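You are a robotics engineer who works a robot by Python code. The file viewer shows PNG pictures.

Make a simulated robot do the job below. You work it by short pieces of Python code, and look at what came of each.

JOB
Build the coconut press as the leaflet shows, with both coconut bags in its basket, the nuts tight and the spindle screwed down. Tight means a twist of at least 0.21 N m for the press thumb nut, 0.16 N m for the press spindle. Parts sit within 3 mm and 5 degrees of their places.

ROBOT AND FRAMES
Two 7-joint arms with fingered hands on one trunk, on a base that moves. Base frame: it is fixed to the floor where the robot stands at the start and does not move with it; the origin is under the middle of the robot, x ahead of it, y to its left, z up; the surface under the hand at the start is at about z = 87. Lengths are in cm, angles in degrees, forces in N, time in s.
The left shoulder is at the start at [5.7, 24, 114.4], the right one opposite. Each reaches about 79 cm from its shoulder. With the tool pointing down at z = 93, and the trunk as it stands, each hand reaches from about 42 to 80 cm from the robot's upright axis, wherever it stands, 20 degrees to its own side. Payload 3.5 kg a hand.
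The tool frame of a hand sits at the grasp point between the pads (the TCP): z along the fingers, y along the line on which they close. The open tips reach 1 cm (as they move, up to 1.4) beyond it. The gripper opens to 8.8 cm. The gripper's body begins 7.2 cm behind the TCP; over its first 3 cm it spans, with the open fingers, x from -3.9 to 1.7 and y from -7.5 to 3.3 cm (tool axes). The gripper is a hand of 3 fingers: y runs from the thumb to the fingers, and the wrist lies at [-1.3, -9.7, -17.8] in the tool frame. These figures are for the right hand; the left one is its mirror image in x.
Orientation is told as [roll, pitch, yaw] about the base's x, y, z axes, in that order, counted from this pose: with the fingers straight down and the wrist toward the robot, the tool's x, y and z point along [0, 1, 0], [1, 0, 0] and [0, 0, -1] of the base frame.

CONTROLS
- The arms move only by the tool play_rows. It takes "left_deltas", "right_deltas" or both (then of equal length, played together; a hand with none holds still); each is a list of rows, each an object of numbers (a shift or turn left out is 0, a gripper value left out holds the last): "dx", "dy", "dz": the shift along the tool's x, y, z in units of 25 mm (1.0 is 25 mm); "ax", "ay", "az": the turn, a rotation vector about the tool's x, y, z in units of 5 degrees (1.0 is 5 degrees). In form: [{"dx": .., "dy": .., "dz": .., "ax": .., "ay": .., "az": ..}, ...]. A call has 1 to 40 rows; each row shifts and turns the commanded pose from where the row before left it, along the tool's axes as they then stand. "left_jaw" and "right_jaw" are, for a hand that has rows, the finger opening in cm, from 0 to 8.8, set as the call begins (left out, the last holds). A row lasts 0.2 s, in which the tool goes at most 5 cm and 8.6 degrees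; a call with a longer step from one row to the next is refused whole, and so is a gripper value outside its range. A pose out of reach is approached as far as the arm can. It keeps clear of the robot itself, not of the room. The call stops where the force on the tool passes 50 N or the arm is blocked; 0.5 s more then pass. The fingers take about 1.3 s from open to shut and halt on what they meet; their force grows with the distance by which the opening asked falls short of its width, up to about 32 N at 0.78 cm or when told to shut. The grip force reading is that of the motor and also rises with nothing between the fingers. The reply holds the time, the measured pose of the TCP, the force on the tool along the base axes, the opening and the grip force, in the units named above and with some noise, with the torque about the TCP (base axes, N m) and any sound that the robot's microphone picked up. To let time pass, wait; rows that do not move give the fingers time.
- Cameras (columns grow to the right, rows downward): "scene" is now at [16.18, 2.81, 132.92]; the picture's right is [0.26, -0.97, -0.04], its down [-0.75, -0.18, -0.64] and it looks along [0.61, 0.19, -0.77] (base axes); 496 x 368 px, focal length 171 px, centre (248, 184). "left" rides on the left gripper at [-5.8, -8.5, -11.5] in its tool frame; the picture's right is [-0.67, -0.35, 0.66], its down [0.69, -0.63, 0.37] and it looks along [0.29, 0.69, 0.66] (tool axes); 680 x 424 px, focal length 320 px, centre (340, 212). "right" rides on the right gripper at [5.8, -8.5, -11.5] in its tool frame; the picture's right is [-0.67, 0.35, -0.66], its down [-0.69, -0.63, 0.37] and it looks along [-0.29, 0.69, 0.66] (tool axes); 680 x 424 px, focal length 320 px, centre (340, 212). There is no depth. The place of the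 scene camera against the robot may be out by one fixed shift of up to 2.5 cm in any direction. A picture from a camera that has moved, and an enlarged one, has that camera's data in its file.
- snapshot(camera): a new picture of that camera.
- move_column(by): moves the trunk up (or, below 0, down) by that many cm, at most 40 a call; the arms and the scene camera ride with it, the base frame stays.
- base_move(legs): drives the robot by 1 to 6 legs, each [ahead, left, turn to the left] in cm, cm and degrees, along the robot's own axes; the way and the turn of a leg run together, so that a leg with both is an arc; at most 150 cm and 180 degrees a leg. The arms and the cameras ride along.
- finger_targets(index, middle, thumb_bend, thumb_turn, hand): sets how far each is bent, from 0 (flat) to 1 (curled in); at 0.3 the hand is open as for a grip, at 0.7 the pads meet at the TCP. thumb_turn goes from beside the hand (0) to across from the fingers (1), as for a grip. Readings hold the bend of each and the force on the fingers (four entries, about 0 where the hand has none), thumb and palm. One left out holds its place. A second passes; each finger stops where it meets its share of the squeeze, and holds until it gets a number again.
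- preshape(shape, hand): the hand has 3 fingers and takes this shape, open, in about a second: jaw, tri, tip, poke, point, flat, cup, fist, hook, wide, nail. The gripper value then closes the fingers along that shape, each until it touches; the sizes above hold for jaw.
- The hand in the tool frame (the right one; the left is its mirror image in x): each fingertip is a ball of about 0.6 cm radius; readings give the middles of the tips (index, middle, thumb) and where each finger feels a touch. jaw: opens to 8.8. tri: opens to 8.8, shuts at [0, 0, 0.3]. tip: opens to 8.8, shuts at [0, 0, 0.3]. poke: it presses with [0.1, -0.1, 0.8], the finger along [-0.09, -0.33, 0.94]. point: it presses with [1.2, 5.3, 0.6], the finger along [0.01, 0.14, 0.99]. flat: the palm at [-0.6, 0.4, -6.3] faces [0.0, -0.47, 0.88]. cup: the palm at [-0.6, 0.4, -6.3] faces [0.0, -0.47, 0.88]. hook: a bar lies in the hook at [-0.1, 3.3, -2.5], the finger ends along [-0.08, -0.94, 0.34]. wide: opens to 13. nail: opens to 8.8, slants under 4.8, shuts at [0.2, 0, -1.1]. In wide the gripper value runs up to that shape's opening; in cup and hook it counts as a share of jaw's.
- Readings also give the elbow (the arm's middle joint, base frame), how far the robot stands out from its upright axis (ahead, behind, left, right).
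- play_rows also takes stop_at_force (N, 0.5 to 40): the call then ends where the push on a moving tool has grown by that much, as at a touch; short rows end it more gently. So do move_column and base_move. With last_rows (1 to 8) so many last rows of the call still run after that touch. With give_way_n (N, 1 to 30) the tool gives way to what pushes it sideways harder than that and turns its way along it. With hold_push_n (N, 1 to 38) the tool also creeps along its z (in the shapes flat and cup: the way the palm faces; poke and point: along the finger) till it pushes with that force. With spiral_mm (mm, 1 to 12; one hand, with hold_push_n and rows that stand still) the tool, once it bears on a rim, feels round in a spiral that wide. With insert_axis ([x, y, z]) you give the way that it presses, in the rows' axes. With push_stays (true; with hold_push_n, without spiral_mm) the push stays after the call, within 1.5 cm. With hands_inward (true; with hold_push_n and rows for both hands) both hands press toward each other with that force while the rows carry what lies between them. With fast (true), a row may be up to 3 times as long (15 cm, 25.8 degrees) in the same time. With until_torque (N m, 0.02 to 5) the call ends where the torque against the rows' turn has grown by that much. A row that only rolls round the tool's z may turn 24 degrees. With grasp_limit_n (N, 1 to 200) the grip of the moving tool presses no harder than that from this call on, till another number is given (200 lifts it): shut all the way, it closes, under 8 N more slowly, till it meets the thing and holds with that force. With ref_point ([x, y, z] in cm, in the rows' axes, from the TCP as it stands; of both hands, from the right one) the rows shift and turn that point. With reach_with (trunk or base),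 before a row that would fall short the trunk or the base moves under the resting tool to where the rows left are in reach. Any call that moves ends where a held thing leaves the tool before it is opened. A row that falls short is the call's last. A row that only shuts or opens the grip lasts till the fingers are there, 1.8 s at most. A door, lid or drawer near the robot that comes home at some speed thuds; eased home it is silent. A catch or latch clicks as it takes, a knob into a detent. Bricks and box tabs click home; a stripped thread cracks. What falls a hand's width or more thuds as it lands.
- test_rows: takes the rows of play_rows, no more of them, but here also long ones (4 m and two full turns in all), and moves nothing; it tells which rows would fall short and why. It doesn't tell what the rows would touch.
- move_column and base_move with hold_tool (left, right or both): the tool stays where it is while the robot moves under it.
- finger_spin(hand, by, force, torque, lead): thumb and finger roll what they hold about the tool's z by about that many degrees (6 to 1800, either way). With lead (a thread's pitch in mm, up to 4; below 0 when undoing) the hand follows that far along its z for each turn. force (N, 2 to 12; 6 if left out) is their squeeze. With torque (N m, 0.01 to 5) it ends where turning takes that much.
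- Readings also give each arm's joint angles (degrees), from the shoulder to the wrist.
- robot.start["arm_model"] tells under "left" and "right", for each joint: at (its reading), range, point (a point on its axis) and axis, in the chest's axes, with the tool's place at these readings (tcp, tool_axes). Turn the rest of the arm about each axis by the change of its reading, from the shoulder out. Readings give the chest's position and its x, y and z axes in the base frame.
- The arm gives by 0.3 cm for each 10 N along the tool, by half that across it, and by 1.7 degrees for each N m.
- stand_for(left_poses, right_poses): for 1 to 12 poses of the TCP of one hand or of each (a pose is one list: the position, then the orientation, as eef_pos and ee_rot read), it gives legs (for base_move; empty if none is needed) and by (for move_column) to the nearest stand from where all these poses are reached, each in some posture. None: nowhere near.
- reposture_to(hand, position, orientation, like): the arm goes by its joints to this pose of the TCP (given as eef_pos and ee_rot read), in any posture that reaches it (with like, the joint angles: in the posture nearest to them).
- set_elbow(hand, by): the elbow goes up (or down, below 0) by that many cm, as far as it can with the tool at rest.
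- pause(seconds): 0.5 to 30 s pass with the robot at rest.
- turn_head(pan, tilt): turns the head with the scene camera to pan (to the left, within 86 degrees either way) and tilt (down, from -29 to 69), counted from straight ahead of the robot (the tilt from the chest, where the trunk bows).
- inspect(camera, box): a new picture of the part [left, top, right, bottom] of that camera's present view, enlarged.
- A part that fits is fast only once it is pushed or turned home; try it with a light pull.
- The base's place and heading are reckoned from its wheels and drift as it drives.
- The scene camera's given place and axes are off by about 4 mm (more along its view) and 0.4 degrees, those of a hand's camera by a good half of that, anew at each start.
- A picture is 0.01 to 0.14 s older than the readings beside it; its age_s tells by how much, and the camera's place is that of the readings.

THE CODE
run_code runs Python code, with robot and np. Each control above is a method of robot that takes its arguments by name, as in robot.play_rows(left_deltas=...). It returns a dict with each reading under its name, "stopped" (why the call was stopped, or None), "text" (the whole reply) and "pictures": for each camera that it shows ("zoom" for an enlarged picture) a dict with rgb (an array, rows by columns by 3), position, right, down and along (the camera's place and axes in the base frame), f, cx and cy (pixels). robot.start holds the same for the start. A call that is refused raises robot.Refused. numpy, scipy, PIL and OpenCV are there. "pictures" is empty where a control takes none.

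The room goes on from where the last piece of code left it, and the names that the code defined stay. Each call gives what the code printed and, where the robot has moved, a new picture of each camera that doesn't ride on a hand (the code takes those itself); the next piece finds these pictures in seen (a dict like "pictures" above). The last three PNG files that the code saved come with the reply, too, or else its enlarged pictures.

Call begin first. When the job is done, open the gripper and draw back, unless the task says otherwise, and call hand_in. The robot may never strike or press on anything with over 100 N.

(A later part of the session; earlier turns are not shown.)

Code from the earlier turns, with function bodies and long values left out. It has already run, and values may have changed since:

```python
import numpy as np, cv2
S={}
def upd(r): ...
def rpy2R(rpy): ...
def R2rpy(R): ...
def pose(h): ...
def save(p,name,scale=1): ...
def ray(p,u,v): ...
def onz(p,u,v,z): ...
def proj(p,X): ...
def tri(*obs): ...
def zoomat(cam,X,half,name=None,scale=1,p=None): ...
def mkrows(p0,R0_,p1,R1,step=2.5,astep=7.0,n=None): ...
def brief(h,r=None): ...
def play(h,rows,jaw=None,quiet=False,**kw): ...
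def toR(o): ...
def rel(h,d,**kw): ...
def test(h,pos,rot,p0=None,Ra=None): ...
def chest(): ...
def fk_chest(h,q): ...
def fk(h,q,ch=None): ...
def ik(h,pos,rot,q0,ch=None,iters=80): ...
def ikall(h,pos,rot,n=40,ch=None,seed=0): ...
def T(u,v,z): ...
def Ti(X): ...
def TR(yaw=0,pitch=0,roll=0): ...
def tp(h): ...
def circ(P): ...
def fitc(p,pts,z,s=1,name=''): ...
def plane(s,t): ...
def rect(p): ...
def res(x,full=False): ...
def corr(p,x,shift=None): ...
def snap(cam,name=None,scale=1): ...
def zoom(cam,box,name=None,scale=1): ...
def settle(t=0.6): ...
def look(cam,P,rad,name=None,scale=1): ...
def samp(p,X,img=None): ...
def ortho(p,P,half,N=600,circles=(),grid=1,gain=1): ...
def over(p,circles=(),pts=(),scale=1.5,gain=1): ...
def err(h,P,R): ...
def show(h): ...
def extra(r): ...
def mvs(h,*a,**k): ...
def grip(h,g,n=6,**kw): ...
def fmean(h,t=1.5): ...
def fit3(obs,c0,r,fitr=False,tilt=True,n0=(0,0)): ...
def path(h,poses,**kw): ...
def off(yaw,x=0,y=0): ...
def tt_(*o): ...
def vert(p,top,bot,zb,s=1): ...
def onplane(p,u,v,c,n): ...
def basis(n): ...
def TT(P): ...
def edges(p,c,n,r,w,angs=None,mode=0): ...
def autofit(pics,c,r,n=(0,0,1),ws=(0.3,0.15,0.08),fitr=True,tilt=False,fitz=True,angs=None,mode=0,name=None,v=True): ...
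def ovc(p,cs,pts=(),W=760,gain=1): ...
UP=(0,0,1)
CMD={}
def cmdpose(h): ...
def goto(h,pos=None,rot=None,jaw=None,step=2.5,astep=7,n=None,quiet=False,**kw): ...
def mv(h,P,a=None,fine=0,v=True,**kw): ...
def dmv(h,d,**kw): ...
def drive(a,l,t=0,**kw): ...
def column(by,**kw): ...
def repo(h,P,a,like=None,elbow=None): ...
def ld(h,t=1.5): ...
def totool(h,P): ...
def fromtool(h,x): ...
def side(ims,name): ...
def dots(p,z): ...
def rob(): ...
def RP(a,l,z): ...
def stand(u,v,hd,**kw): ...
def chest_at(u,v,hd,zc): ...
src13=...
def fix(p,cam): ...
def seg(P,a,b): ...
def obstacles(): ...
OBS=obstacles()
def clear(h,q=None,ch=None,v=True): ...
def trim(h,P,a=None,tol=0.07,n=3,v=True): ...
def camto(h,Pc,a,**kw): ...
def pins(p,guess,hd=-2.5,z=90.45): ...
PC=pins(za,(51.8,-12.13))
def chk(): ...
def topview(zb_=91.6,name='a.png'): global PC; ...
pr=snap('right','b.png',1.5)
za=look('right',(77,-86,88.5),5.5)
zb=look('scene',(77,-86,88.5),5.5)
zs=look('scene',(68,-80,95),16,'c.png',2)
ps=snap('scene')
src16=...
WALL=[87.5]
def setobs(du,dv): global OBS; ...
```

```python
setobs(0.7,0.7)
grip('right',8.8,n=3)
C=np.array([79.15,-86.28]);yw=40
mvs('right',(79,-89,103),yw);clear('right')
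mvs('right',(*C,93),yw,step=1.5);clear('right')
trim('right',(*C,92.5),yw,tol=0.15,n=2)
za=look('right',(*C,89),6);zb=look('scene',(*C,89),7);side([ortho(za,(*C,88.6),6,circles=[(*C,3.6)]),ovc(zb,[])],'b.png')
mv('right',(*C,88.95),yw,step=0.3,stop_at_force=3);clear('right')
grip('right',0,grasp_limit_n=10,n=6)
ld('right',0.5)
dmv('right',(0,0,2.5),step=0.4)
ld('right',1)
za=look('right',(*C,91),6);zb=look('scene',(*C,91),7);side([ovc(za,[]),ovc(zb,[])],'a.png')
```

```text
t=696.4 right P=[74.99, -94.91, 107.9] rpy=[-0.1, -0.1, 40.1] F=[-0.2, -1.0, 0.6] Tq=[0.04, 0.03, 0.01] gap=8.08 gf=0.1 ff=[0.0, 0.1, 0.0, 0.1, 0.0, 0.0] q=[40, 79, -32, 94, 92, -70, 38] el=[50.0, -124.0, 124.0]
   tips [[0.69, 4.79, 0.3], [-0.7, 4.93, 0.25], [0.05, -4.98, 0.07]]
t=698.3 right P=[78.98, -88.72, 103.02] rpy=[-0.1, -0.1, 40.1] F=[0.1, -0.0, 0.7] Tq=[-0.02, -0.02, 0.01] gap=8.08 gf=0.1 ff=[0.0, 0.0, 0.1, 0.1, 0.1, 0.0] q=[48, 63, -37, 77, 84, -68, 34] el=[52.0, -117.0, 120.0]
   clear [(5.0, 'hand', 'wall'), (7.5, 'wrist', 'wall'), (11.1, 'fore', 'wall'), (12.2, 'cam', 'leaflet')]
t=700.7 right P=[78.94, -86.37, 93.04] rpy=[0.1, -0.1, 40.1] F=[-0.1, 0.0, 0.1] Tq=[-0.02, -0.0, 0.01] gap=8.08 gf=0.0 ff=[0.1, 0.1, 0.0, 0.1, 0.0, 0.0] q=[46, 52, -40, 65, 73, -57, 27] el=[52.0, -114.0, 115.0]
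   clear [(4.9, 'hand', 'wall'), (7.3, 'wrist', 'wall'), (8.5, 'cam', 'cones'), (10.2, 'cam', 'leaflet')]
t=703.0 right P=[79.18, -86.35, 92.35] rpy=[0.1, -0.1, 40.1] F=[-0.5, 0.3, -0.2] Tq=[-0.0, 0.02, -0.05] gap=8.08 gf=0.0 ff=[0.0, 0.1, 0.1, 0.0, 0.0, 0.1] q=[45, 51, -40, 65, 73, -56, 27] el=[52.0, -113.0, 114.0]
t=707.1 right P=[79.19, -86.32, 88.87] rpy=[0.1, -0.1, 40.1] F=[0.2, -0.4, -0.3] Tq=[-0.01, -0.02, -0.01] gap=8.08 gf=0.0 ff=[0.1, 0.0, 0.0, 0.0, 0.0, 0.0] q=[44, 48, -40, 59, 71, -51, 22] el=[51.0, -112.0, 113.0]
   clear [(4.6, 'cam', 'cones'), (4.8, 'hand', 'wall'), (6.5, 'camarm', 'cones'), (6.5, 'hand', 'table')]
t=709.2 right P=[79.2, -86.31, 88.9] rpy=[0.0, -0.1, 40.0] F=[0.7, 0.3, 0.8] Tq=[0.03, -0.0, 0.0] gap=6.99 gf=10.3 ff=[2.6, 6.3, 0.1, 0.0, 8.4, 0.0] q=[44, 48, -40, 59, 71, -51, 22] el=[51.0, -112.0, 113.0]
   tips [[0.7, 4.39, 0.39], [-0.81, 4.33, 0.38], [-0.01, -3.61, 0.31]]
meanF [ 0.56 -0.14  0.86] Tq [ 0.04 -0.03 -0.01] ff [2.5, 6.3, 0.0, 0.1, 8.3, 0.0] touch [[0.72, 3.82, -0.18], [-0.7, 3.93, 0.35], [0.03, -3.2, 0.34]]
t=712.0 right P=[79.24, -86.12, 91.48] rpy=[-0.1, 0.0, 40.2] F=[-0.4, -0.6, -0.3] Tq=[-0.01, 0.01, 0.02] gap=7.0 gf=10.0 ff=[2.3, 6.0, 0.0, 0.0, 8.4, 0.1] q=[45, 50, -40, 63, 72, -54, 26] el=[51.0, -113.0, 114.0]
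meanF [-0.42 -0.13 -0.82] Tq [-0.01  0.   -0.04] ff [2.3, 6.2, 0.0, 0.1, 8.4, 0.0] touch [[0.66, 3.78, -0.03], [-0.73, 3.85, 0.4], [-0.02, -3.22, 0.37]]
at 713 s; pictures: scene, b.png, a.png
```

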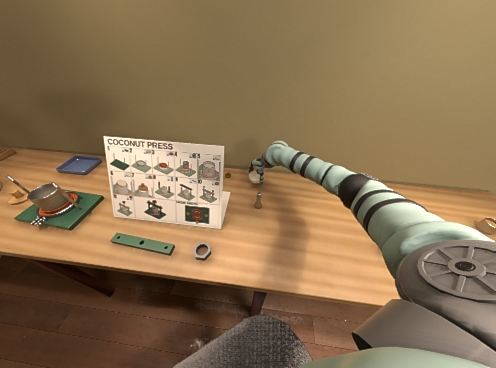

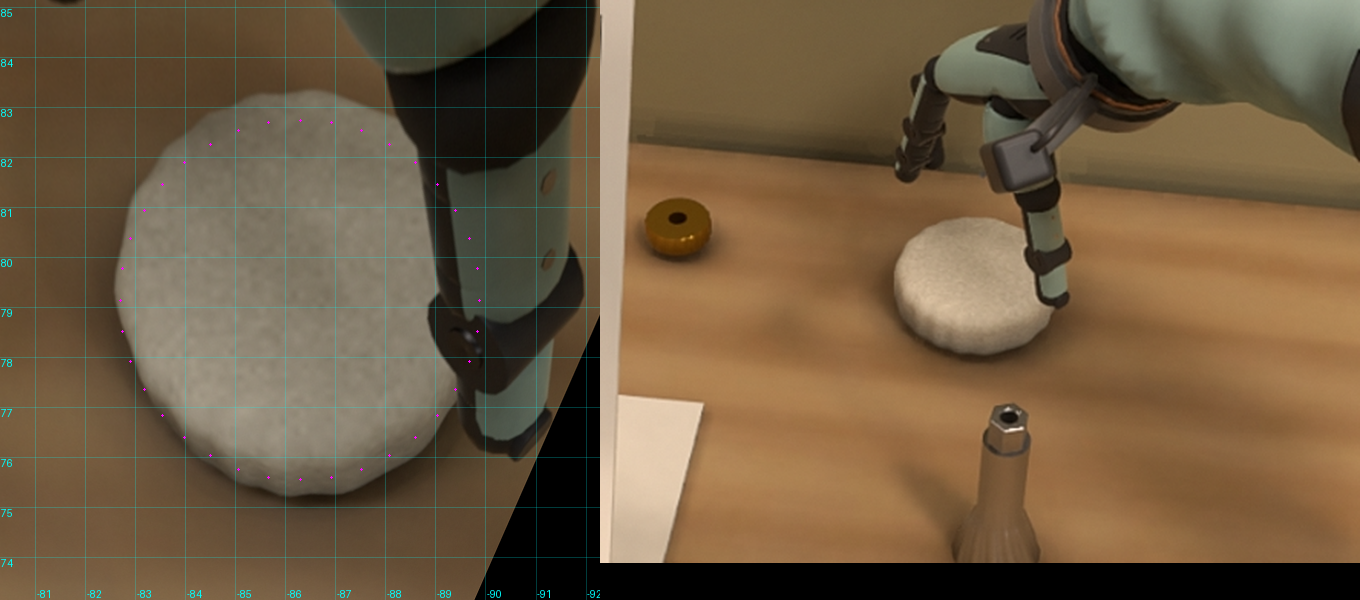

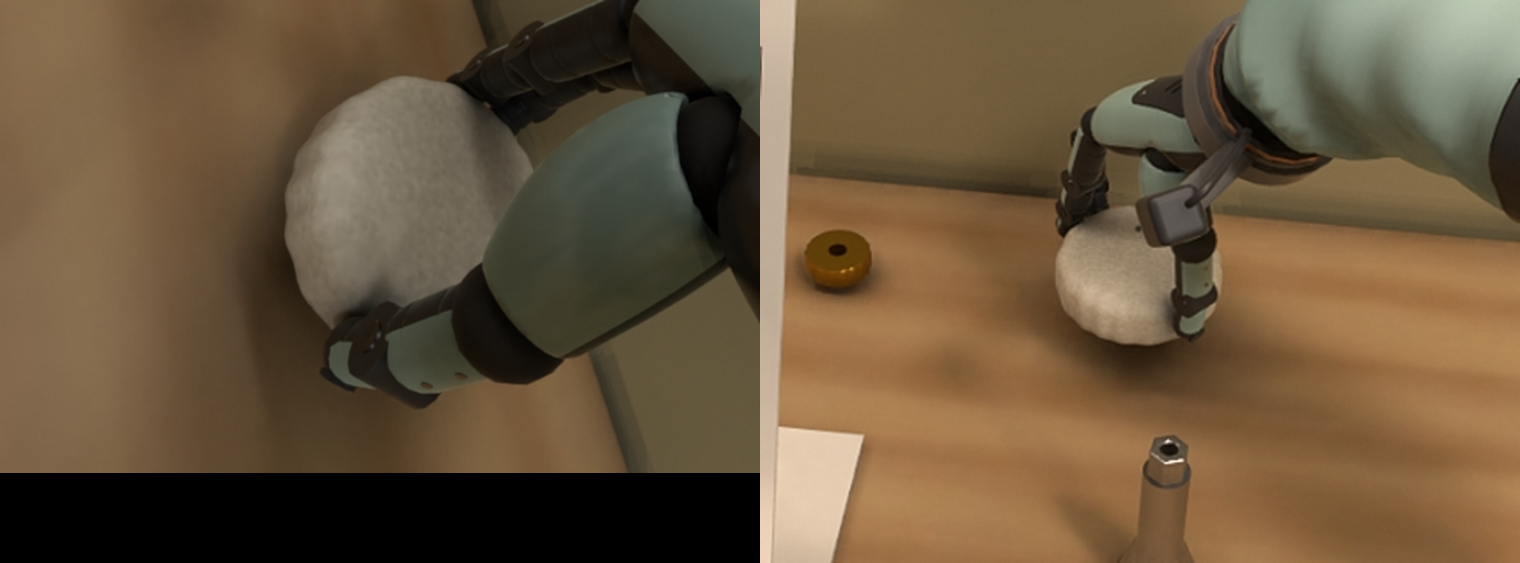

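```python
mvs('right',(78,-90,104),yw)
mvs('right',(62,-92,122),45);clear('right')
drive(0,0,-35.5)
stand(1,-14,0)
upd(robot.turn_head(pan=0,tilt=45))
show('left');show('right')
mvs('left',(47,13,118),(-20,0,0))
mvs('left',(47,12,108),(-45,0,0))
zb=look('scene',(*PC,95),8);zc=look('left',(*PC,96),7)
cb,nb,rb=autofit([zb,zc],(*PC,97.3),4.05,ws=(1.2,0.8,0.4,0.2,0.1),name='a.png')
```

```text
t=717.2 right P=[77.97, -89.93, 103.93] rpy=[-0.1, 0.0, 40.2] F=[-0.4, 0.1, -1.2] Tq=[-0.0, 0.02, 0.02] gap=6.86 gf=10.0 ff=[3.0, 6.4, 0.1, 0.1, 9.2, 0.0] q=[46, 66, -35, 82, 85, -70, 36] el=[52.0, -119.0, 120.0]
t=720.3 right P=[61.93, -92.09, 121.98] rpy=[-0.1, 0.1, 44.9] F=[-0.3, 0.3, 0.3] Tq=[0.03, -0.01, 0.01] gap=6.87 gf=10.1 ff=[3.0, 6.3, 0.0, 0.0, 9.2, 0.0] q=[54, 92, -28, 119, 112, -88, 62] el=[48.0, -126.0, 132.0]
   clear [(19.7, 'hand', 'leaflet'), (22.1, 'hand', 'wall'), (24.2, 'wrist', 'wall'), (25.9, 'wrist', 'leaflet')]
robot u,v,hd [  7.92 -91.49] 0.7 stop None
robot (array([  0.42836187, -14.95694508]), 1.1000000000000014) stop None
t=729.5 left P=[42.27, 13.82, 127.74] rpy=[-0.4, 0.0, 5.7] F=[-0.4, -0.6, -0.8] Tq=[0.02, 0.02, -0.02] gap=8.22 gf=0.0 ff=[0.0, 0.1, 0.0, 0.1, 0.1, 0.0] q=[83, 90, -46, 122, 120, -106, 92] el=[15.0, 36.0, 136.0]
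t=729.5 right P=[44.68, -46.07, 121.84] rpy=[-0.1, 0.0, 10.4] F=[0.5, -0.2, -0.4] Tq=[0.01, 0.01, 0.02] gap=6.98 gf=10.2 ff=[2.9, 6.2, 0.1, 0.0, 9.0, 0.0] q=[54, 92, -28, 119, 112, -88, 62] el=[14.0, -67.0, 132.0]
t=731.4 left P=[47.02, 12.95, 117.93] rpy=[-0.1, 0.1, -19.9] F=[0.1, 0.1, -1.0] Tq=[0.01, -0.0, -0.03] gap=8.22 gf=0.0 ff=[0.1, 0.0, 0.1, 0.0, 0.0, 0.0] q=[62, 83, -42, 116, 106, -80, 52] el=[17.0, 36.0, 130.0]
t=733.3 left P=[46.95, 11.99, 107.93] rpy=[-0.1, 0.1, -45.1] F=[-0.2, 0.7, -0.4] Tq=[0.01, 0.01, 0.0] gap=8.22 gf=0.0 ff=[0.0, 0.0, 0.1, 0.1, 0.0, 0.0] q=[47, 76, -40, 109, 108, -68, 13] el=[17.0, 36.0, 124.0]
fit c [ 51.77 -11.6   97.2 ] n [0. 0. 1.] dia 8.1 inl 106 / 166
at 733 s; pictures: scene, a.png
```

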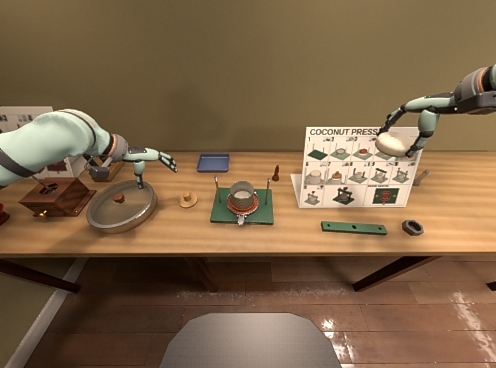

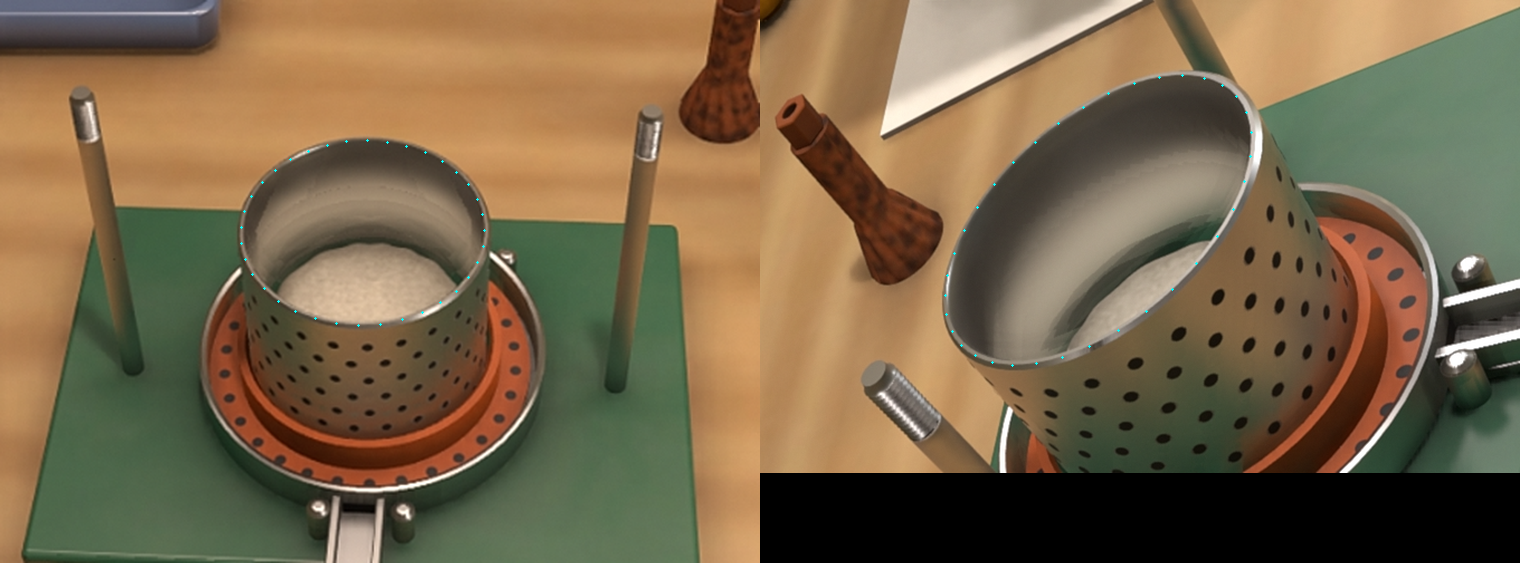

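```python
setobs(-0.2,0.8)
BC=cb[:2].copy();PC=BC+np.array([0.05,-0.15]);yw=20
P=BC-off(yw,y=0.33)
mvs('right',(*P,112),yw)
mvs('right',(*P,100.3),yw,step=1.5);trim('right',(*P,99.6),yw,tol=0.1);clear('right')
za=look('right',(*BC,98),5.5);zb=look('scene',(*BC,98),5.5);zc=look('left',(*BC,98),5.5)
side([ovc(p,[((*BC,97.25),UP,4.05),((*BC,98.3),UP,3.55),((*BC,99.8),UP,3.55)]) for p in (za,zb,zc)],'a.png')
```

```text
t=739.4 right P=[51.48, -11.27, 111.98] rpy=[0.1, 0.0, 19.8] F=[-0.2, -0.0, -1.7] Tq=[0.01, -0.01, -0.01] gap=7.06 gf=9.7 ff=[2.2, 6.4, 0.1, 0.0, 8.6, 0.0] q=[80, 30, -58, 96, 82, -100, 89] el=[35.0, -43.0, 124.0]
t=742.6 right P=[51.49, -11.73, 100.14] rpy=[0.1, -0.2, 19.8] F=[-0.5, -0.0, -1.0] Tq=[-0.01, 0.0, 0.01] gap=7.12 gf=10.1 ff=[2.4, 6.6, 0.0, 0.1, 8.8, 0.0] q=[68, 27, -64, 93, 65, -88, 85] el=[33.0, -43.0, 117.0]
t=745.8 right P=[51.32, -11.68, 99.65] rpy=[0.1, -0.2, 19.8] F=[0.9, 0.8, 0.7] Tq=[0.01, 0.01, -0.02] gap=6.79 gf=10.2 ff=[2.4, 6.6, 0.0, 0.1, 9.1, 0.0] q=[67, 27, -64, 93, 64, -87, 85] el=[33.0, -43.0, 117.0]
   clear [(6.7, 'hand', 'rods'), (7.0, 'wrist', 'rods'), (11.9, 'camarm', 'rods'), (12.4, 'fore', 'rods')]
at 746 s; pictures: scene, a.png
```

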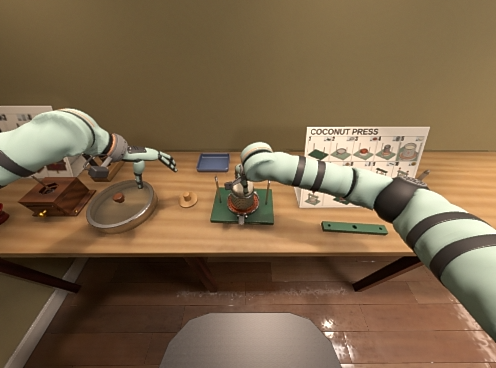

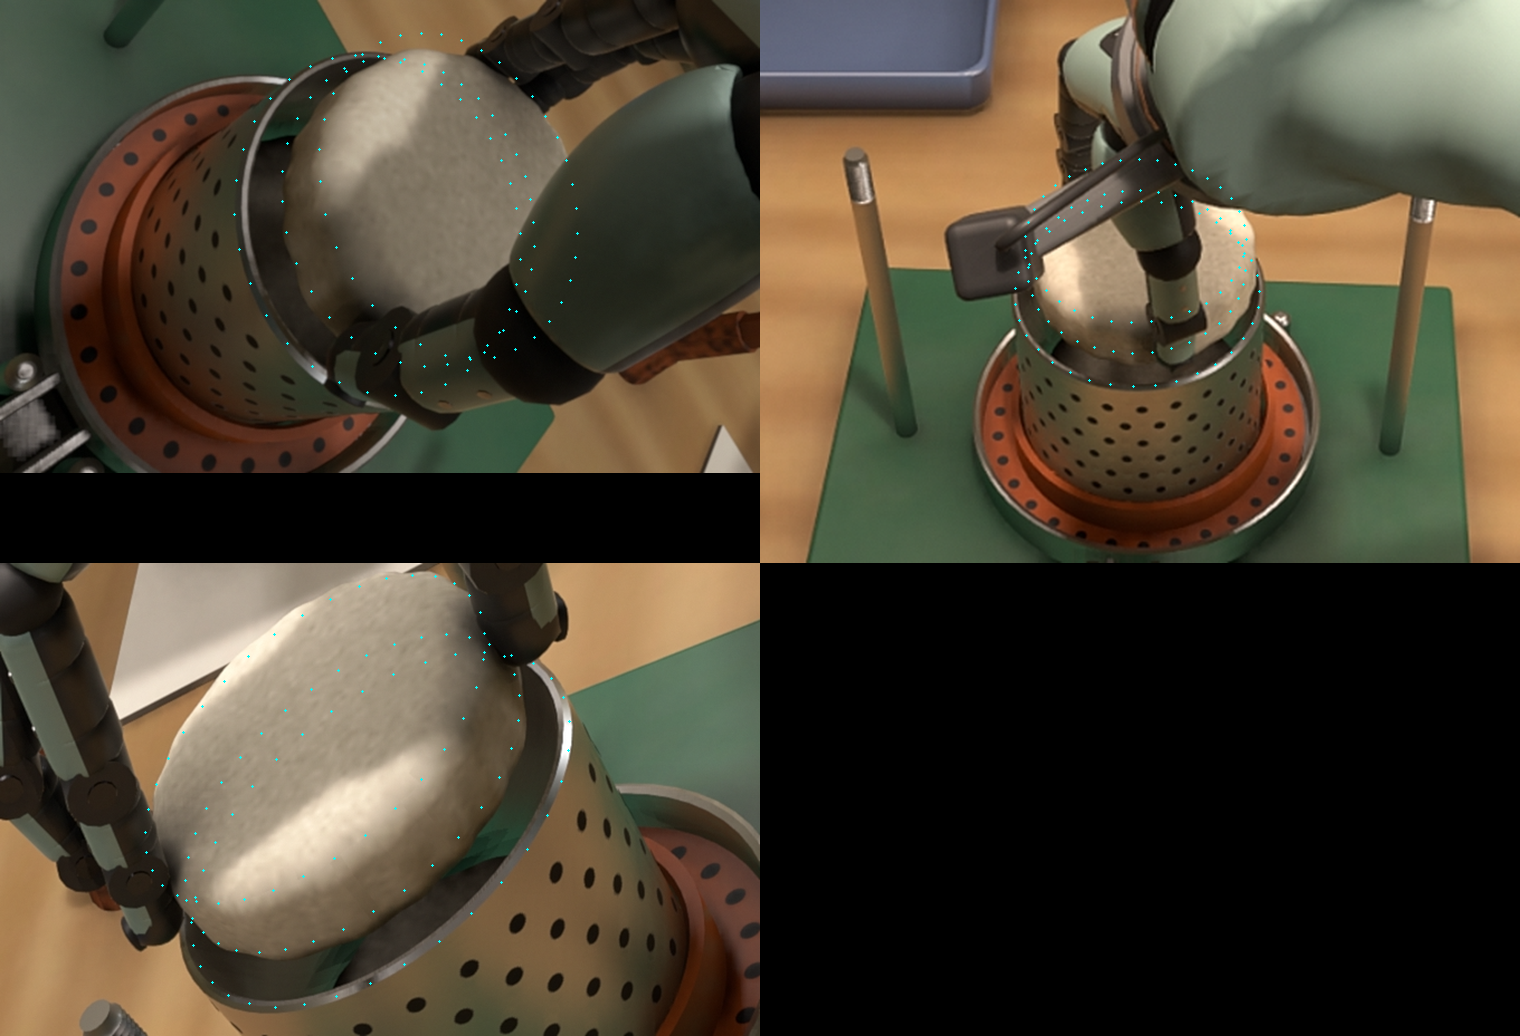

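```python
P0=tp('right')[0]
Pt=(P0[0]+0.1,P0[1]+0.12,98.8)
mv('right',Pt,yw,step=0.2,stop_at_force=2.5)
trim('right',Pt,yw,tol=0.1,n=2)
za=look('right',(*BC,97),5.5);zc=look('left',(*BC,97),5.5);side([ovc(p,[]) for p in (za,zc)],'b.png')
r=grip('right',8.0,n=4)
dmv('right',(0,0,4),step=1)
mvs('right',(50,-20,112),(20,0,0))
mvs('right',(46,-38,112),(40,0,0))
mvs('left',(50,4,114),(-30,0,0))
za=topview(94.2)
```

```text
t=749.9 right P=[51.46, -11.51, 98.73] rpy=[0.1, -0.2, 19.8] F=[-0.5, 0.4, -1.2] Tq=[-0.0, 0.02, -0.01] gap=6.8 gf=9.9 ff=[2.4, 6.4, 0.1, 0.0, 8.7, 0.0] q=[66, 26, -65, 92, 62, -86, 85] el=[32.0, -43.0, 116.0]
t=749.9 right P=[51.46, -11.51, 98.73] rpy=[0.1, -0.2, 19.8] F=[-0.5, 0.4, -1.2] Tq=[-0.0, 0.02, -0.01] gap=6.8 gf=9.9 ff=[2.4, 6.4, 0.1, 0.0, 8.7, 0.0] q=[66, 26, -65, 92, 62, -86, 85] el=[32.0, -43.0, 116.0]
t=752.3 right P=[51.46, -11.51, 98.76] rpy=[0.1, -0.2, 19.8] F=[-0.7, 0.3, 0.5] Tq=[-0.02, -0.02, 0.02] gap=8.12 gf=0.1 ff=[0.0, 0.1, 0.0, 0.0, 0.0, 0.0] q=[66, 26, -65, 92, 62, -86, 85] el=[32.0, -43.0, 116.0]
   tips [[0.7, 4.22, 0.45], [-0.67, 4.6, 0.42], [0.0, -4.69, 0.19]]
t=754.1 right P=[51.29, -11.65, 102.75] rpy=[0.1, -0.2, 19.8] F=[0.1, 0.7, -0.8] Tq=[-0.03, 0.01, 0.0] gap=8.12 gf=0.0 ff=[0.0, 0.0, 0.1, 0.1, 0.0, 0.0] q=[70, 28, -62, 95, 68, -91, 86] el=[33.0, -43.0, 118.0]
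t=756.2 right P=[49.83, -20.08, 111.93] rpy=[0.1, -0.2, 19.8] F=[0.5, 0.1, 0.0] Tq=[-0.01, 0.04, 0.02] gap=8.12 gf=0.3 ff=[0.0, 0.0, 0.0, 0.0, 0.0, 0.0] q=[73, 45, -55, 110, 85, -98, 86] el=[32.0, -52.0, 124.0]
t=759.4 right P=[45.9, -37.93, 111.92] rpy=[-0.1, 0.0, 40.1] F=[1.2, 0.7, -0.6] Tq=[-0.02, 0.03, 0.0] gap=8.12 gf=0.1 ff=[0.0, 0.1, 0.0, 0.0, 0.0, 0.0] q=[48, 76, -34, 117, 104, -76, 33] el=[19.0, -65.0, 125.0]
t=761.5 left P=[49.97, 3.92, 113.9] rpy=[0.1, 0.0, -30.2] F=[-0.2, -0.5, 0.1] Tq=[-0.01, -0.03, 0.02] gap=8.22 gf=0.0 ff=[0.0, 0.0, 0.1, 0.0, 0.0, 0.0] q=[66, 66, -48, 110, 98, -81, 51] el=[24.0, 31.0, 126.0]
pins c [ 51.78 -11.76] r 6.74 err 0.0
fit c [ 51.74 -11.6   97.35] n [0. 0. 1.] dia 8.29 inl 90 / 90
fit c [ 51.78 -11.76  90.6 ] n [0. 0. 1.] dia 12.21 inl 52 / 84
fit c [ 51.58 -11.44  94.2 ] n [0. 0. 1.] dia 7.08 inl 51 / 83
cam [ 51.42 -12.07 124.1 ] offsets basket [-0.04  0.16] tray [-0. -0.] inner [-0.2   0.32]
at 764 s; pictures: scene, b.png, a.png
```

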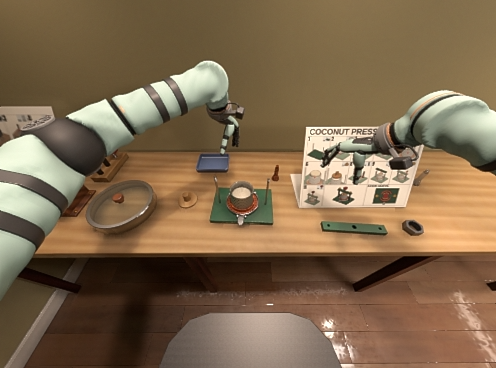

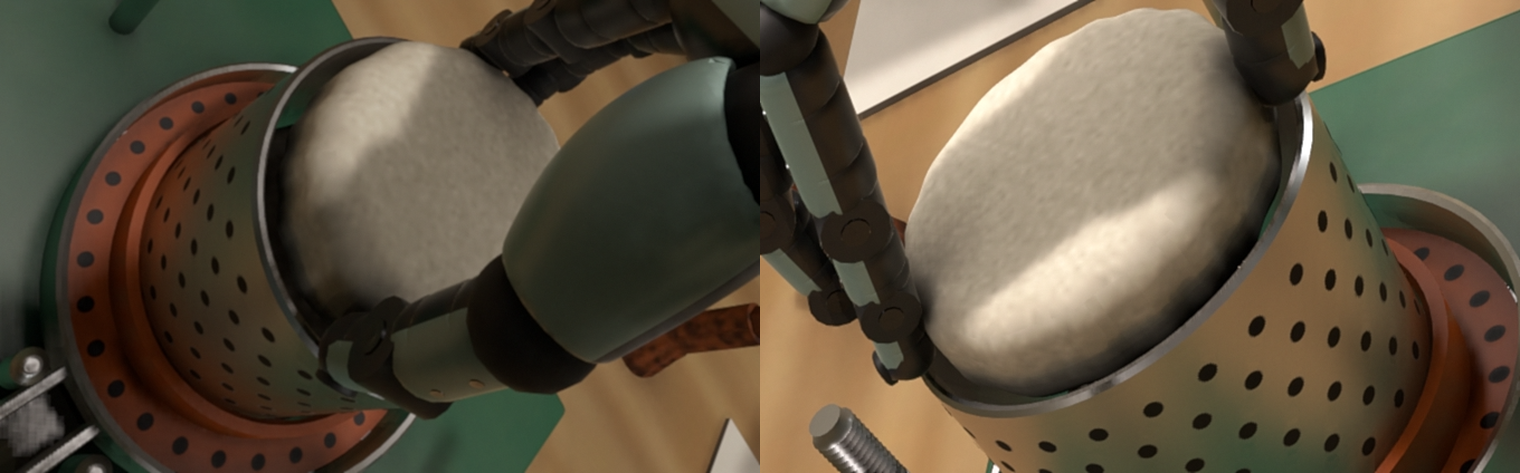

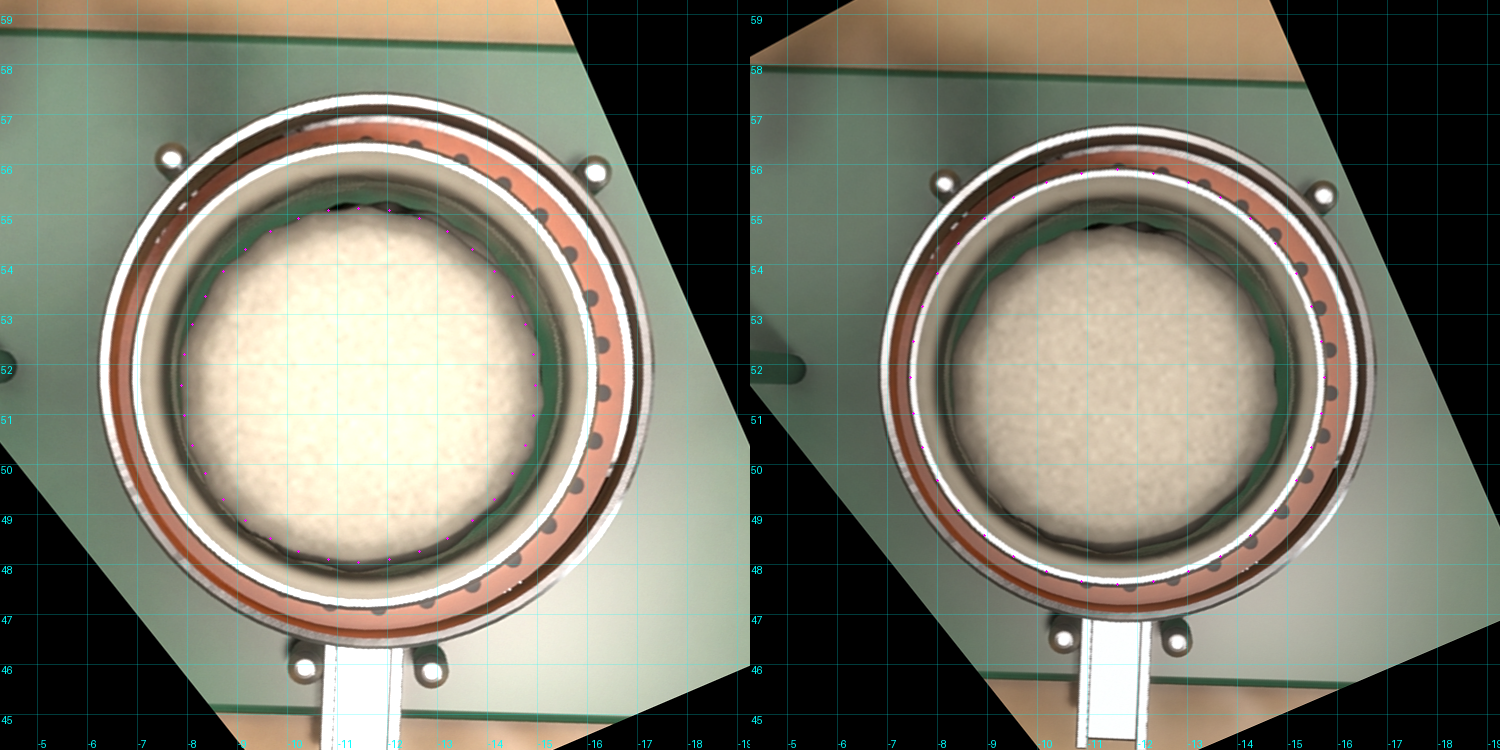

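```python
mvs('left',(*PC,108),(-10,0,0))
r=upd(robot.preshape(shape='poke',hand='left'));settle();print(S['left_fingertips'])
mvs('left',(*PC,101),(-10,0,0))
zc=look('right',(*PC,102),8);za=snap('left');side([ovc(zc,[]),ovc(za,[])],'a.png')
```

```text
t=767.7 left P=[51.78, -11.76, 107.96] rpy=[-0.0, 0.3, -10.0] F=[0.7, -0.4, -0.9] Tq=[0.01, 0.01, -0.03] gap=8.22 gf=0.1 ff=[0.0, 0.0, 0.0, 0.0, 0.0, 0.0] q=[81, 39, -69, 101, 79, -92, 98] el=[33.0, 18.0, 125.0]
[[-0.18, 0.07, 0.23], [0.69, -0.31, -3.85], [-0.46, -0.19, -3.43]]
t=772.1 left P=[51.72, -11.79, 100.92] rpy=[-0.0, 0.3, -10.0] F=[-0.0, -0.1, 0.3] Tq=[-0.0, -0.01, -0.01] gap=0.0 gf=0.1 ff=[0.1, 0.0, 0.1, 0.1, 0.1, 0.1] q=[74, 36, -72, 98, 68, -86, 97] el=[32.0, 18.0, 121.0]
at 772 s; pictures: scene, a.png
```

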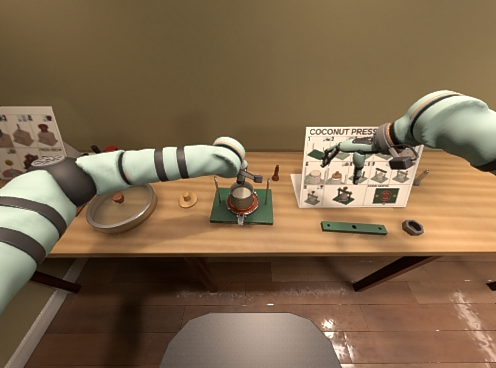

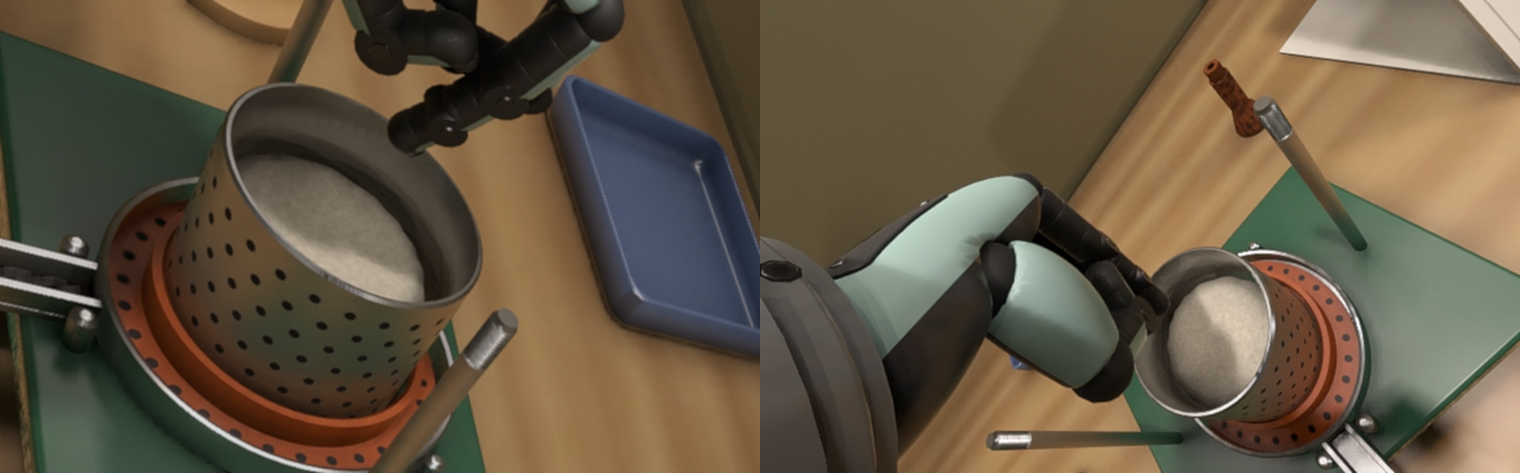

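```python
mvs('left',(51.55,-11.35,97.5),(-10,0,0),step=0.8)
z0=look('right',(*PC,96),5)
mv('left',(51.55,-11.35,94.8),(-10,0,0),step=0.12,stop_at_force=2.5)
ld('left',0.6)
P0=tp('left')[0]
dmv('left',(0,0,-0.06),n=1);ld('left',0.6)
dmv('left',(0.27,-0.3,0),n=4);ld('left',0.6);print(tp('left')[0]-P0)
z1=look('right',(*PC,96),5)
side([ortho(p,(*PC,94.7),5,N=700,gain=1.4) for p in (z0,z1)],'a.png')
```

```text
t=774.0 left P=[51.54, -11.42, 97.45] rpy=[-0.0, 0.3, -10.0] F=[-0.4, 0.3, -0.4] Tq=[0.0, 0.01, -0.02] gap=0.0 gf=0.0 ff=[0.1, 0.0, 0.0, 0.1, 0.1, 0.1] q=[70, 35, -74, 97, 63, -83, 96] el=[32.0, 18.0, 119.0]
   !! stopped in row 13 (left hand): the force on the tool changed by as much as was asked; the commanded pose now lies on the row's line, as far along as the tool got
t=777.6 left P=[51.56, -11.52, 96.16] rpy=[-0.0, 0.3, -10.0] F=[0.6, 0.3, 0.1] Tq=[-0.03, 0.02, 0.0] gap=0.0 gf=0.1 ff=[0.0, 0.1, 0.0, 0.1, 0.0, 0.0] q=[69, 34, -74, 96, 61, -82, 96] el=[31.0, 18.0, 118.0]
meanF [ 0.07 -0.19 -0.34] Tq [ 0.03 -0.    0.  ] ff [0.0, 0.0, 0.1, 0.0, 0.1, 0.1] touch [[-0.41, 0.56, 1.0], None, None]
t=778.9 left P=[51.55, -11.52, 96.16] rpy=[-0.0, 0.3, -10.0] F=[-0.1, 0.5, -0.2] Tq=[0.03, 0.01, -0.02] gap=0.0 gf=0.1 ff=[0.1, 0.0, 0.1, 0.1, 0.1, 0.1] q=[69, 34, -74, 96, 61, -82, 96] el=[31.0, 18.0, 118.0]
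meanF [-0.11 -0.   -0.27] Tq [0.   0.01 0.02] ff [0.1, 0.0, 0.0, 0.1, 0.0, 0.0] touch [[-0.41, 0.56, 1.0], None, None]
t=781.1 left P=[51.69, -11.65, 96.31] rpy=[-0.0, 0.3, -10.0] F=[1.2, 0.4, 1.4] Tq=[-0.01, -0.03, -0.01] gap=0.0 gf=0.1 ff=[2.1, 0.0, 0.0, 0.0, 0.0, 0.0] q=[69, 33, -74, 95, 61, -82, 96] el=[32.0, 18.0, 118.0]
meanF [0.14 0.05 2.72] Tq [-0.01 -0.04  0.  ] ff [2.4, 0.0, 0.0, 0.0, 0.0, 0.1] touch [[-0.36, 0.35, 0.88], None, None]
[ 0.17 -0.12  0.14]
at 782 s; pictures: scene, a.png
```

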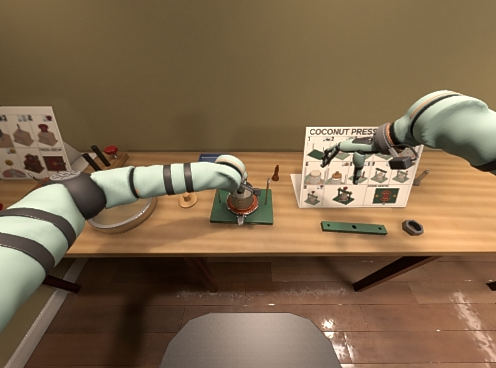

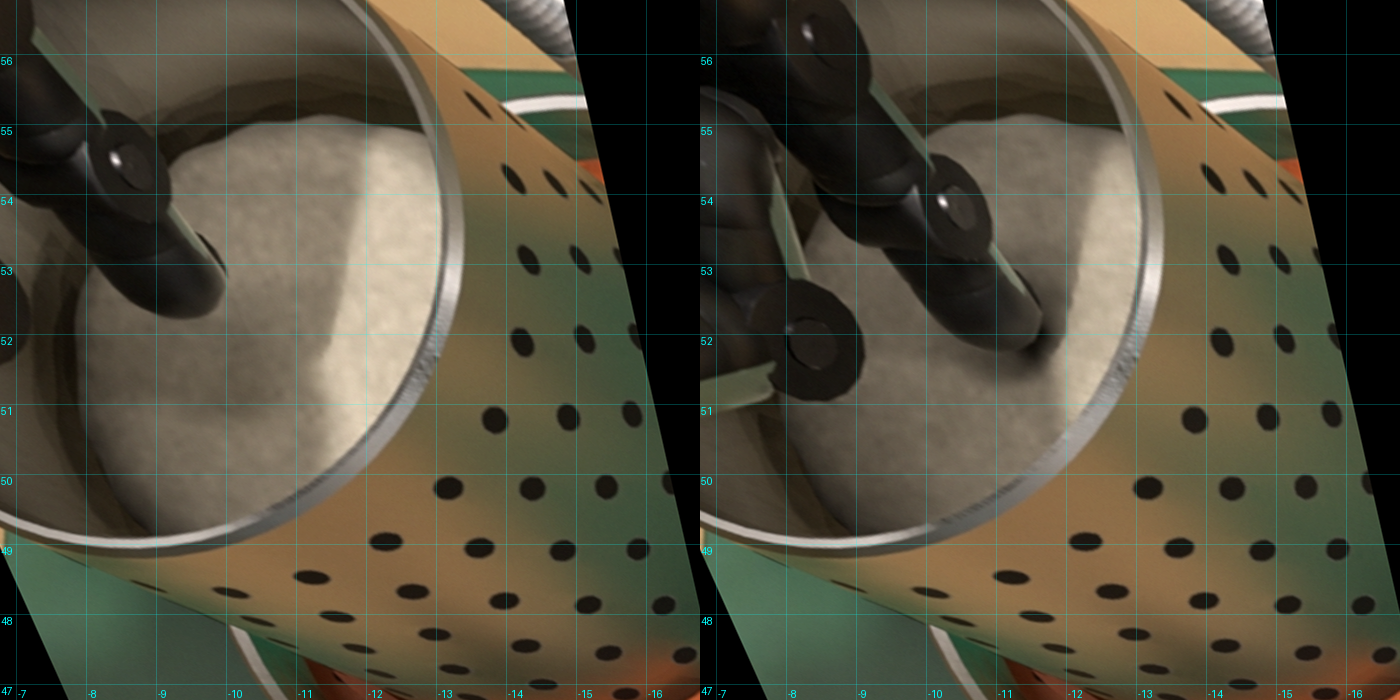

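```python
def shift(pa,pb,P,half,box):
    A=np.array(ortho(pa,P,half,N=700,grid=0).convert('L')).astype(np.float32);B=np.array(ortho(pb,P,half,N=700,grid=0).convert('L')).astype(np.float32)
    hp=lambda I:cv2.GaussianBlur(I,(0,0),1.5)-cv2.GaussianBlur(I,(0,0),10)
    A,B=hp(A),hp(B);l,t,r,b=box;m=45
    cc=cv2.matchTemplate(B[t-m:b+m,l-m:r+m],A[t:b,l:r],cv2.TM_CCOEFF_NORMED);i,j=np.unravel_index(cc.argmax(),cc.shape)
    return np.round([-(i-m)*2*half/700,-(j-m)*2*half/700],2),round(float(cc.max()),2)
P0=tp('left')[0]
dmv('left',(0.2,-0.25,0),n=4);ld('left',0.6);print(tp('left')[0]-P0)
z2=look('right',(*PC,96),5)
print(shift(z0,z2,(*PC,94.7),5,(280,100,380,135)),shift(z0,z2,(*PC,94.7),5,(130,420,260,500)))
side([ortho(p,(*PC,94.7),5,N=700,gain=1.4) for p in (z0,z2)],'a.png')
```

```text
t=783.3 left P=[51.93, -11.96, 96.1] rpy=[-0.0, 0.3, -10.0] F=[-0.4, -0.3, 0.2] Tq=[-0.02, -0.02, 0.03] gap=0.0 gf=0.1 ff=[0.1, 0.0, 0.0, 0.0, 0.1, 0.0] q=[69, 33, -74, 94, 61, -82, 96] el=[32.0, 17.0, 118.0]
meanF [0.02 0.25 0.26] Tq [0.01 0.02 0.03] ff [0.8, 0.1, 0.0, 0.0, 0.0, 0.1] touch [[-0.52, 0.11, 0.87], None, None]
[ 0.19 -0.32 -0.18]
(array([ 0.03, -0.03]), 0.98) (array([ 0.  , -0.04]), 0.6)
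at 784 s; pictures: scene, a.png
```

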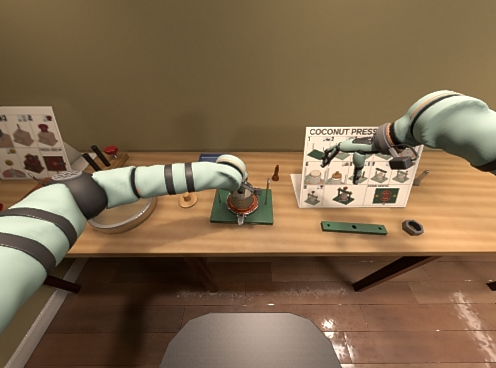

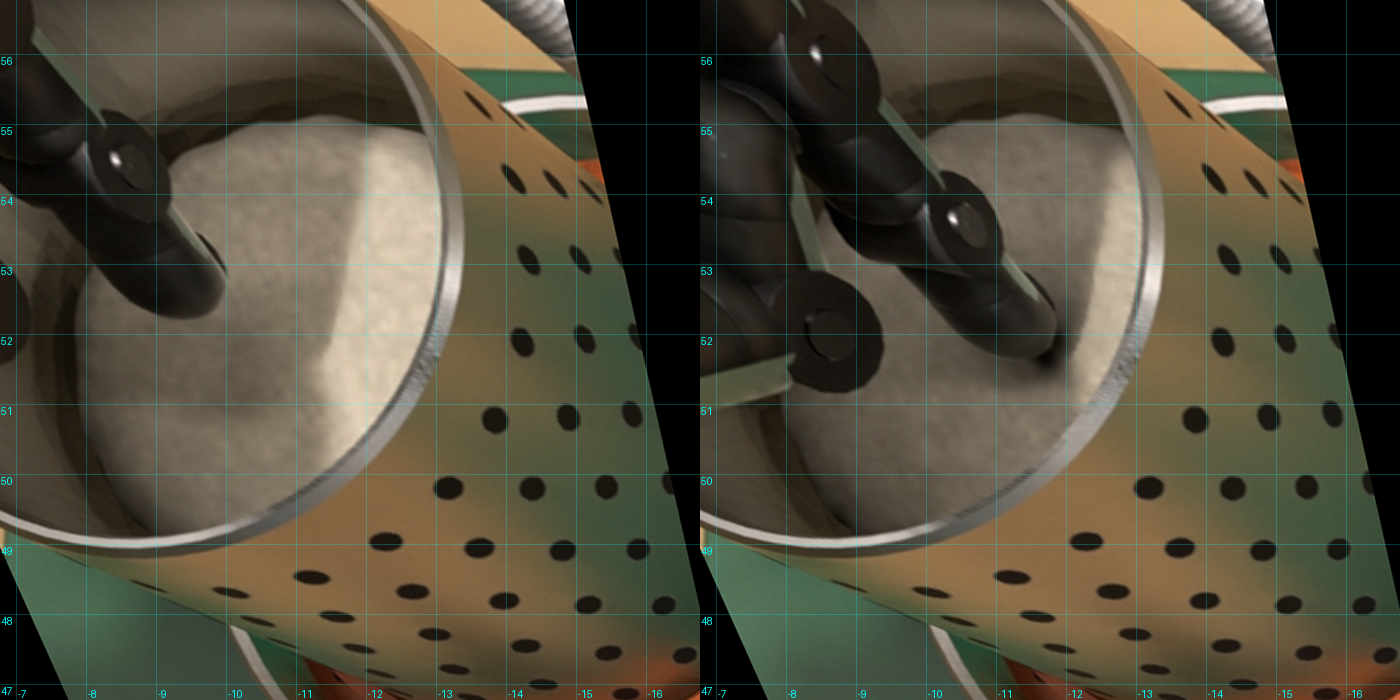

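```python
def wrows(h,d,n):
    R=pose(h)[1];x=R.T@TT(np.array(d,float))/n/2.5;return [dict(dx=float(x[0]),dy=float(x[1]),dz=float(x[2]))]*n
P0=tp('left')[0]
r=play('left',[{}]*5+wrows('left',(0.22,-0.28,0),5)+[{}]*2,hold_push_n=4,quiet=True);extra(r);CMD.pop('left',None);show('left');print(tp('left')[0]-P0)
z2=look('right',(*PC,96),5)
print(shift(z0,z2,(*PC,94.7),5,(280,100,380,135)),shift(z0,z2,(*PC,94.7),5,(130,420,260,500)),'basket',shift(z0,z2,(*PC,94.7),5,(420,400,600,600)))
side([ortho(p,(*PC,94.7),5,N=700,gain=1.4) for p in (z0,z2)],'a.png')
```

```text
t=786.8 left P=[52.07, -12.14, 96.25] rpy=[0.0, 0.1, -10.1] F=[0.2, 1.3, 5.8] Tq=[-0.02, -0.06, -0.01] gap=0.0 gf=0.1 ff=[6.0, 0.0, 0.1, 0.1, 0.0, 0.0] q=[69, 32, -74, 93, 61, -82, 95] el=[32.0, 17.0, 118.0]
[ 0.16 -0.18  0.13]
(array([-0.06, -0.24]), 0.98) (array([-0.07, -0.29]), 0.64) basket (array([-0.1 , -0.13]), 0.99)
at 787 s; pictures: scene, a.png
```

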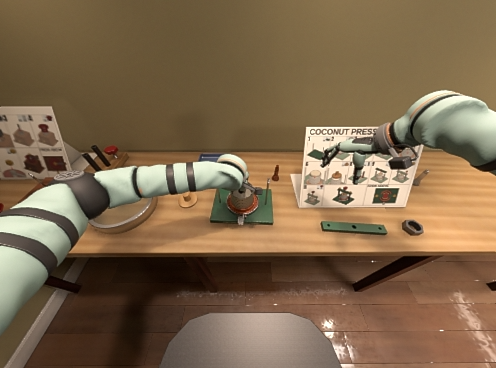

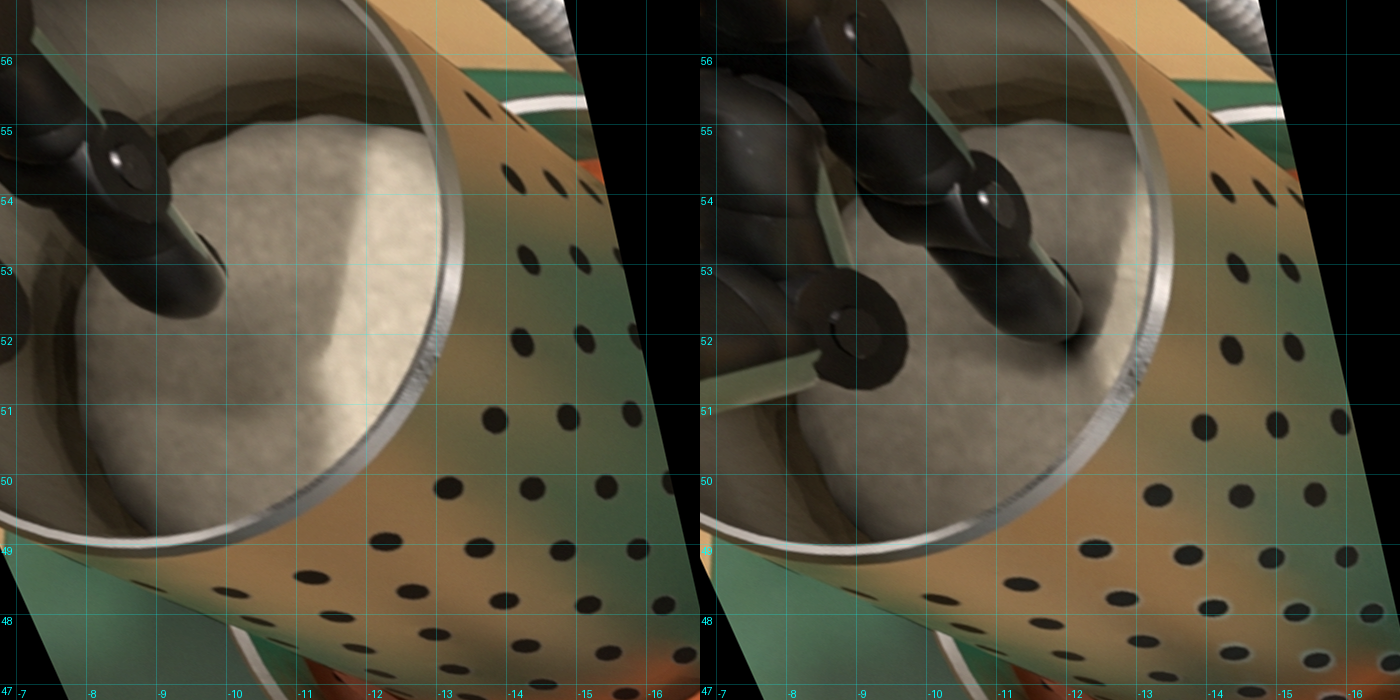

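```python
play('left',wrows('left',(0,0,1),3),quiet=True);settle()
mvs('left',(52,-11.8,106),(-10,0,0))
za=topview(94.4)
```

```text
t=790.2 left P=[51.9, -11.72, 105.89] rpy=[-0.1, -0.3, -10.1] F=[-0.5, 0.3, 0.7] Tq=[0.01, -0.01, -0.03] gap=0.0 gf=0.0 ff=[0.0, 0.0, 0.0, 0.0, 0.1, 0.0] q=[77, 38, -69, 100, 75, -92, 97] el=[32.0, 19.0, 124.0]
pins c [ 51.64 -11.63] r 6.71 err 0.0
fit c [ 51.63 -11.49  97.35] n [0. 0. 1.] dia 8.25 inl 90 / 90
fit c [ 51.64 -11.64  90.6 ] n [0. 0. 1.] dia 12.16 inl 54 / 83
fit c [ 51.56 -11.73  94.4 ] n [0. 0. 1.] dia 7.63 inl 36 / 77
cam [ 51.28 -11.88 124.05] offsets basket [-0.01  0.14] tray [ 0.   -0.01] inner [-0.08 -0.1 ]
at 792 s; pictures: scene, a.png
```

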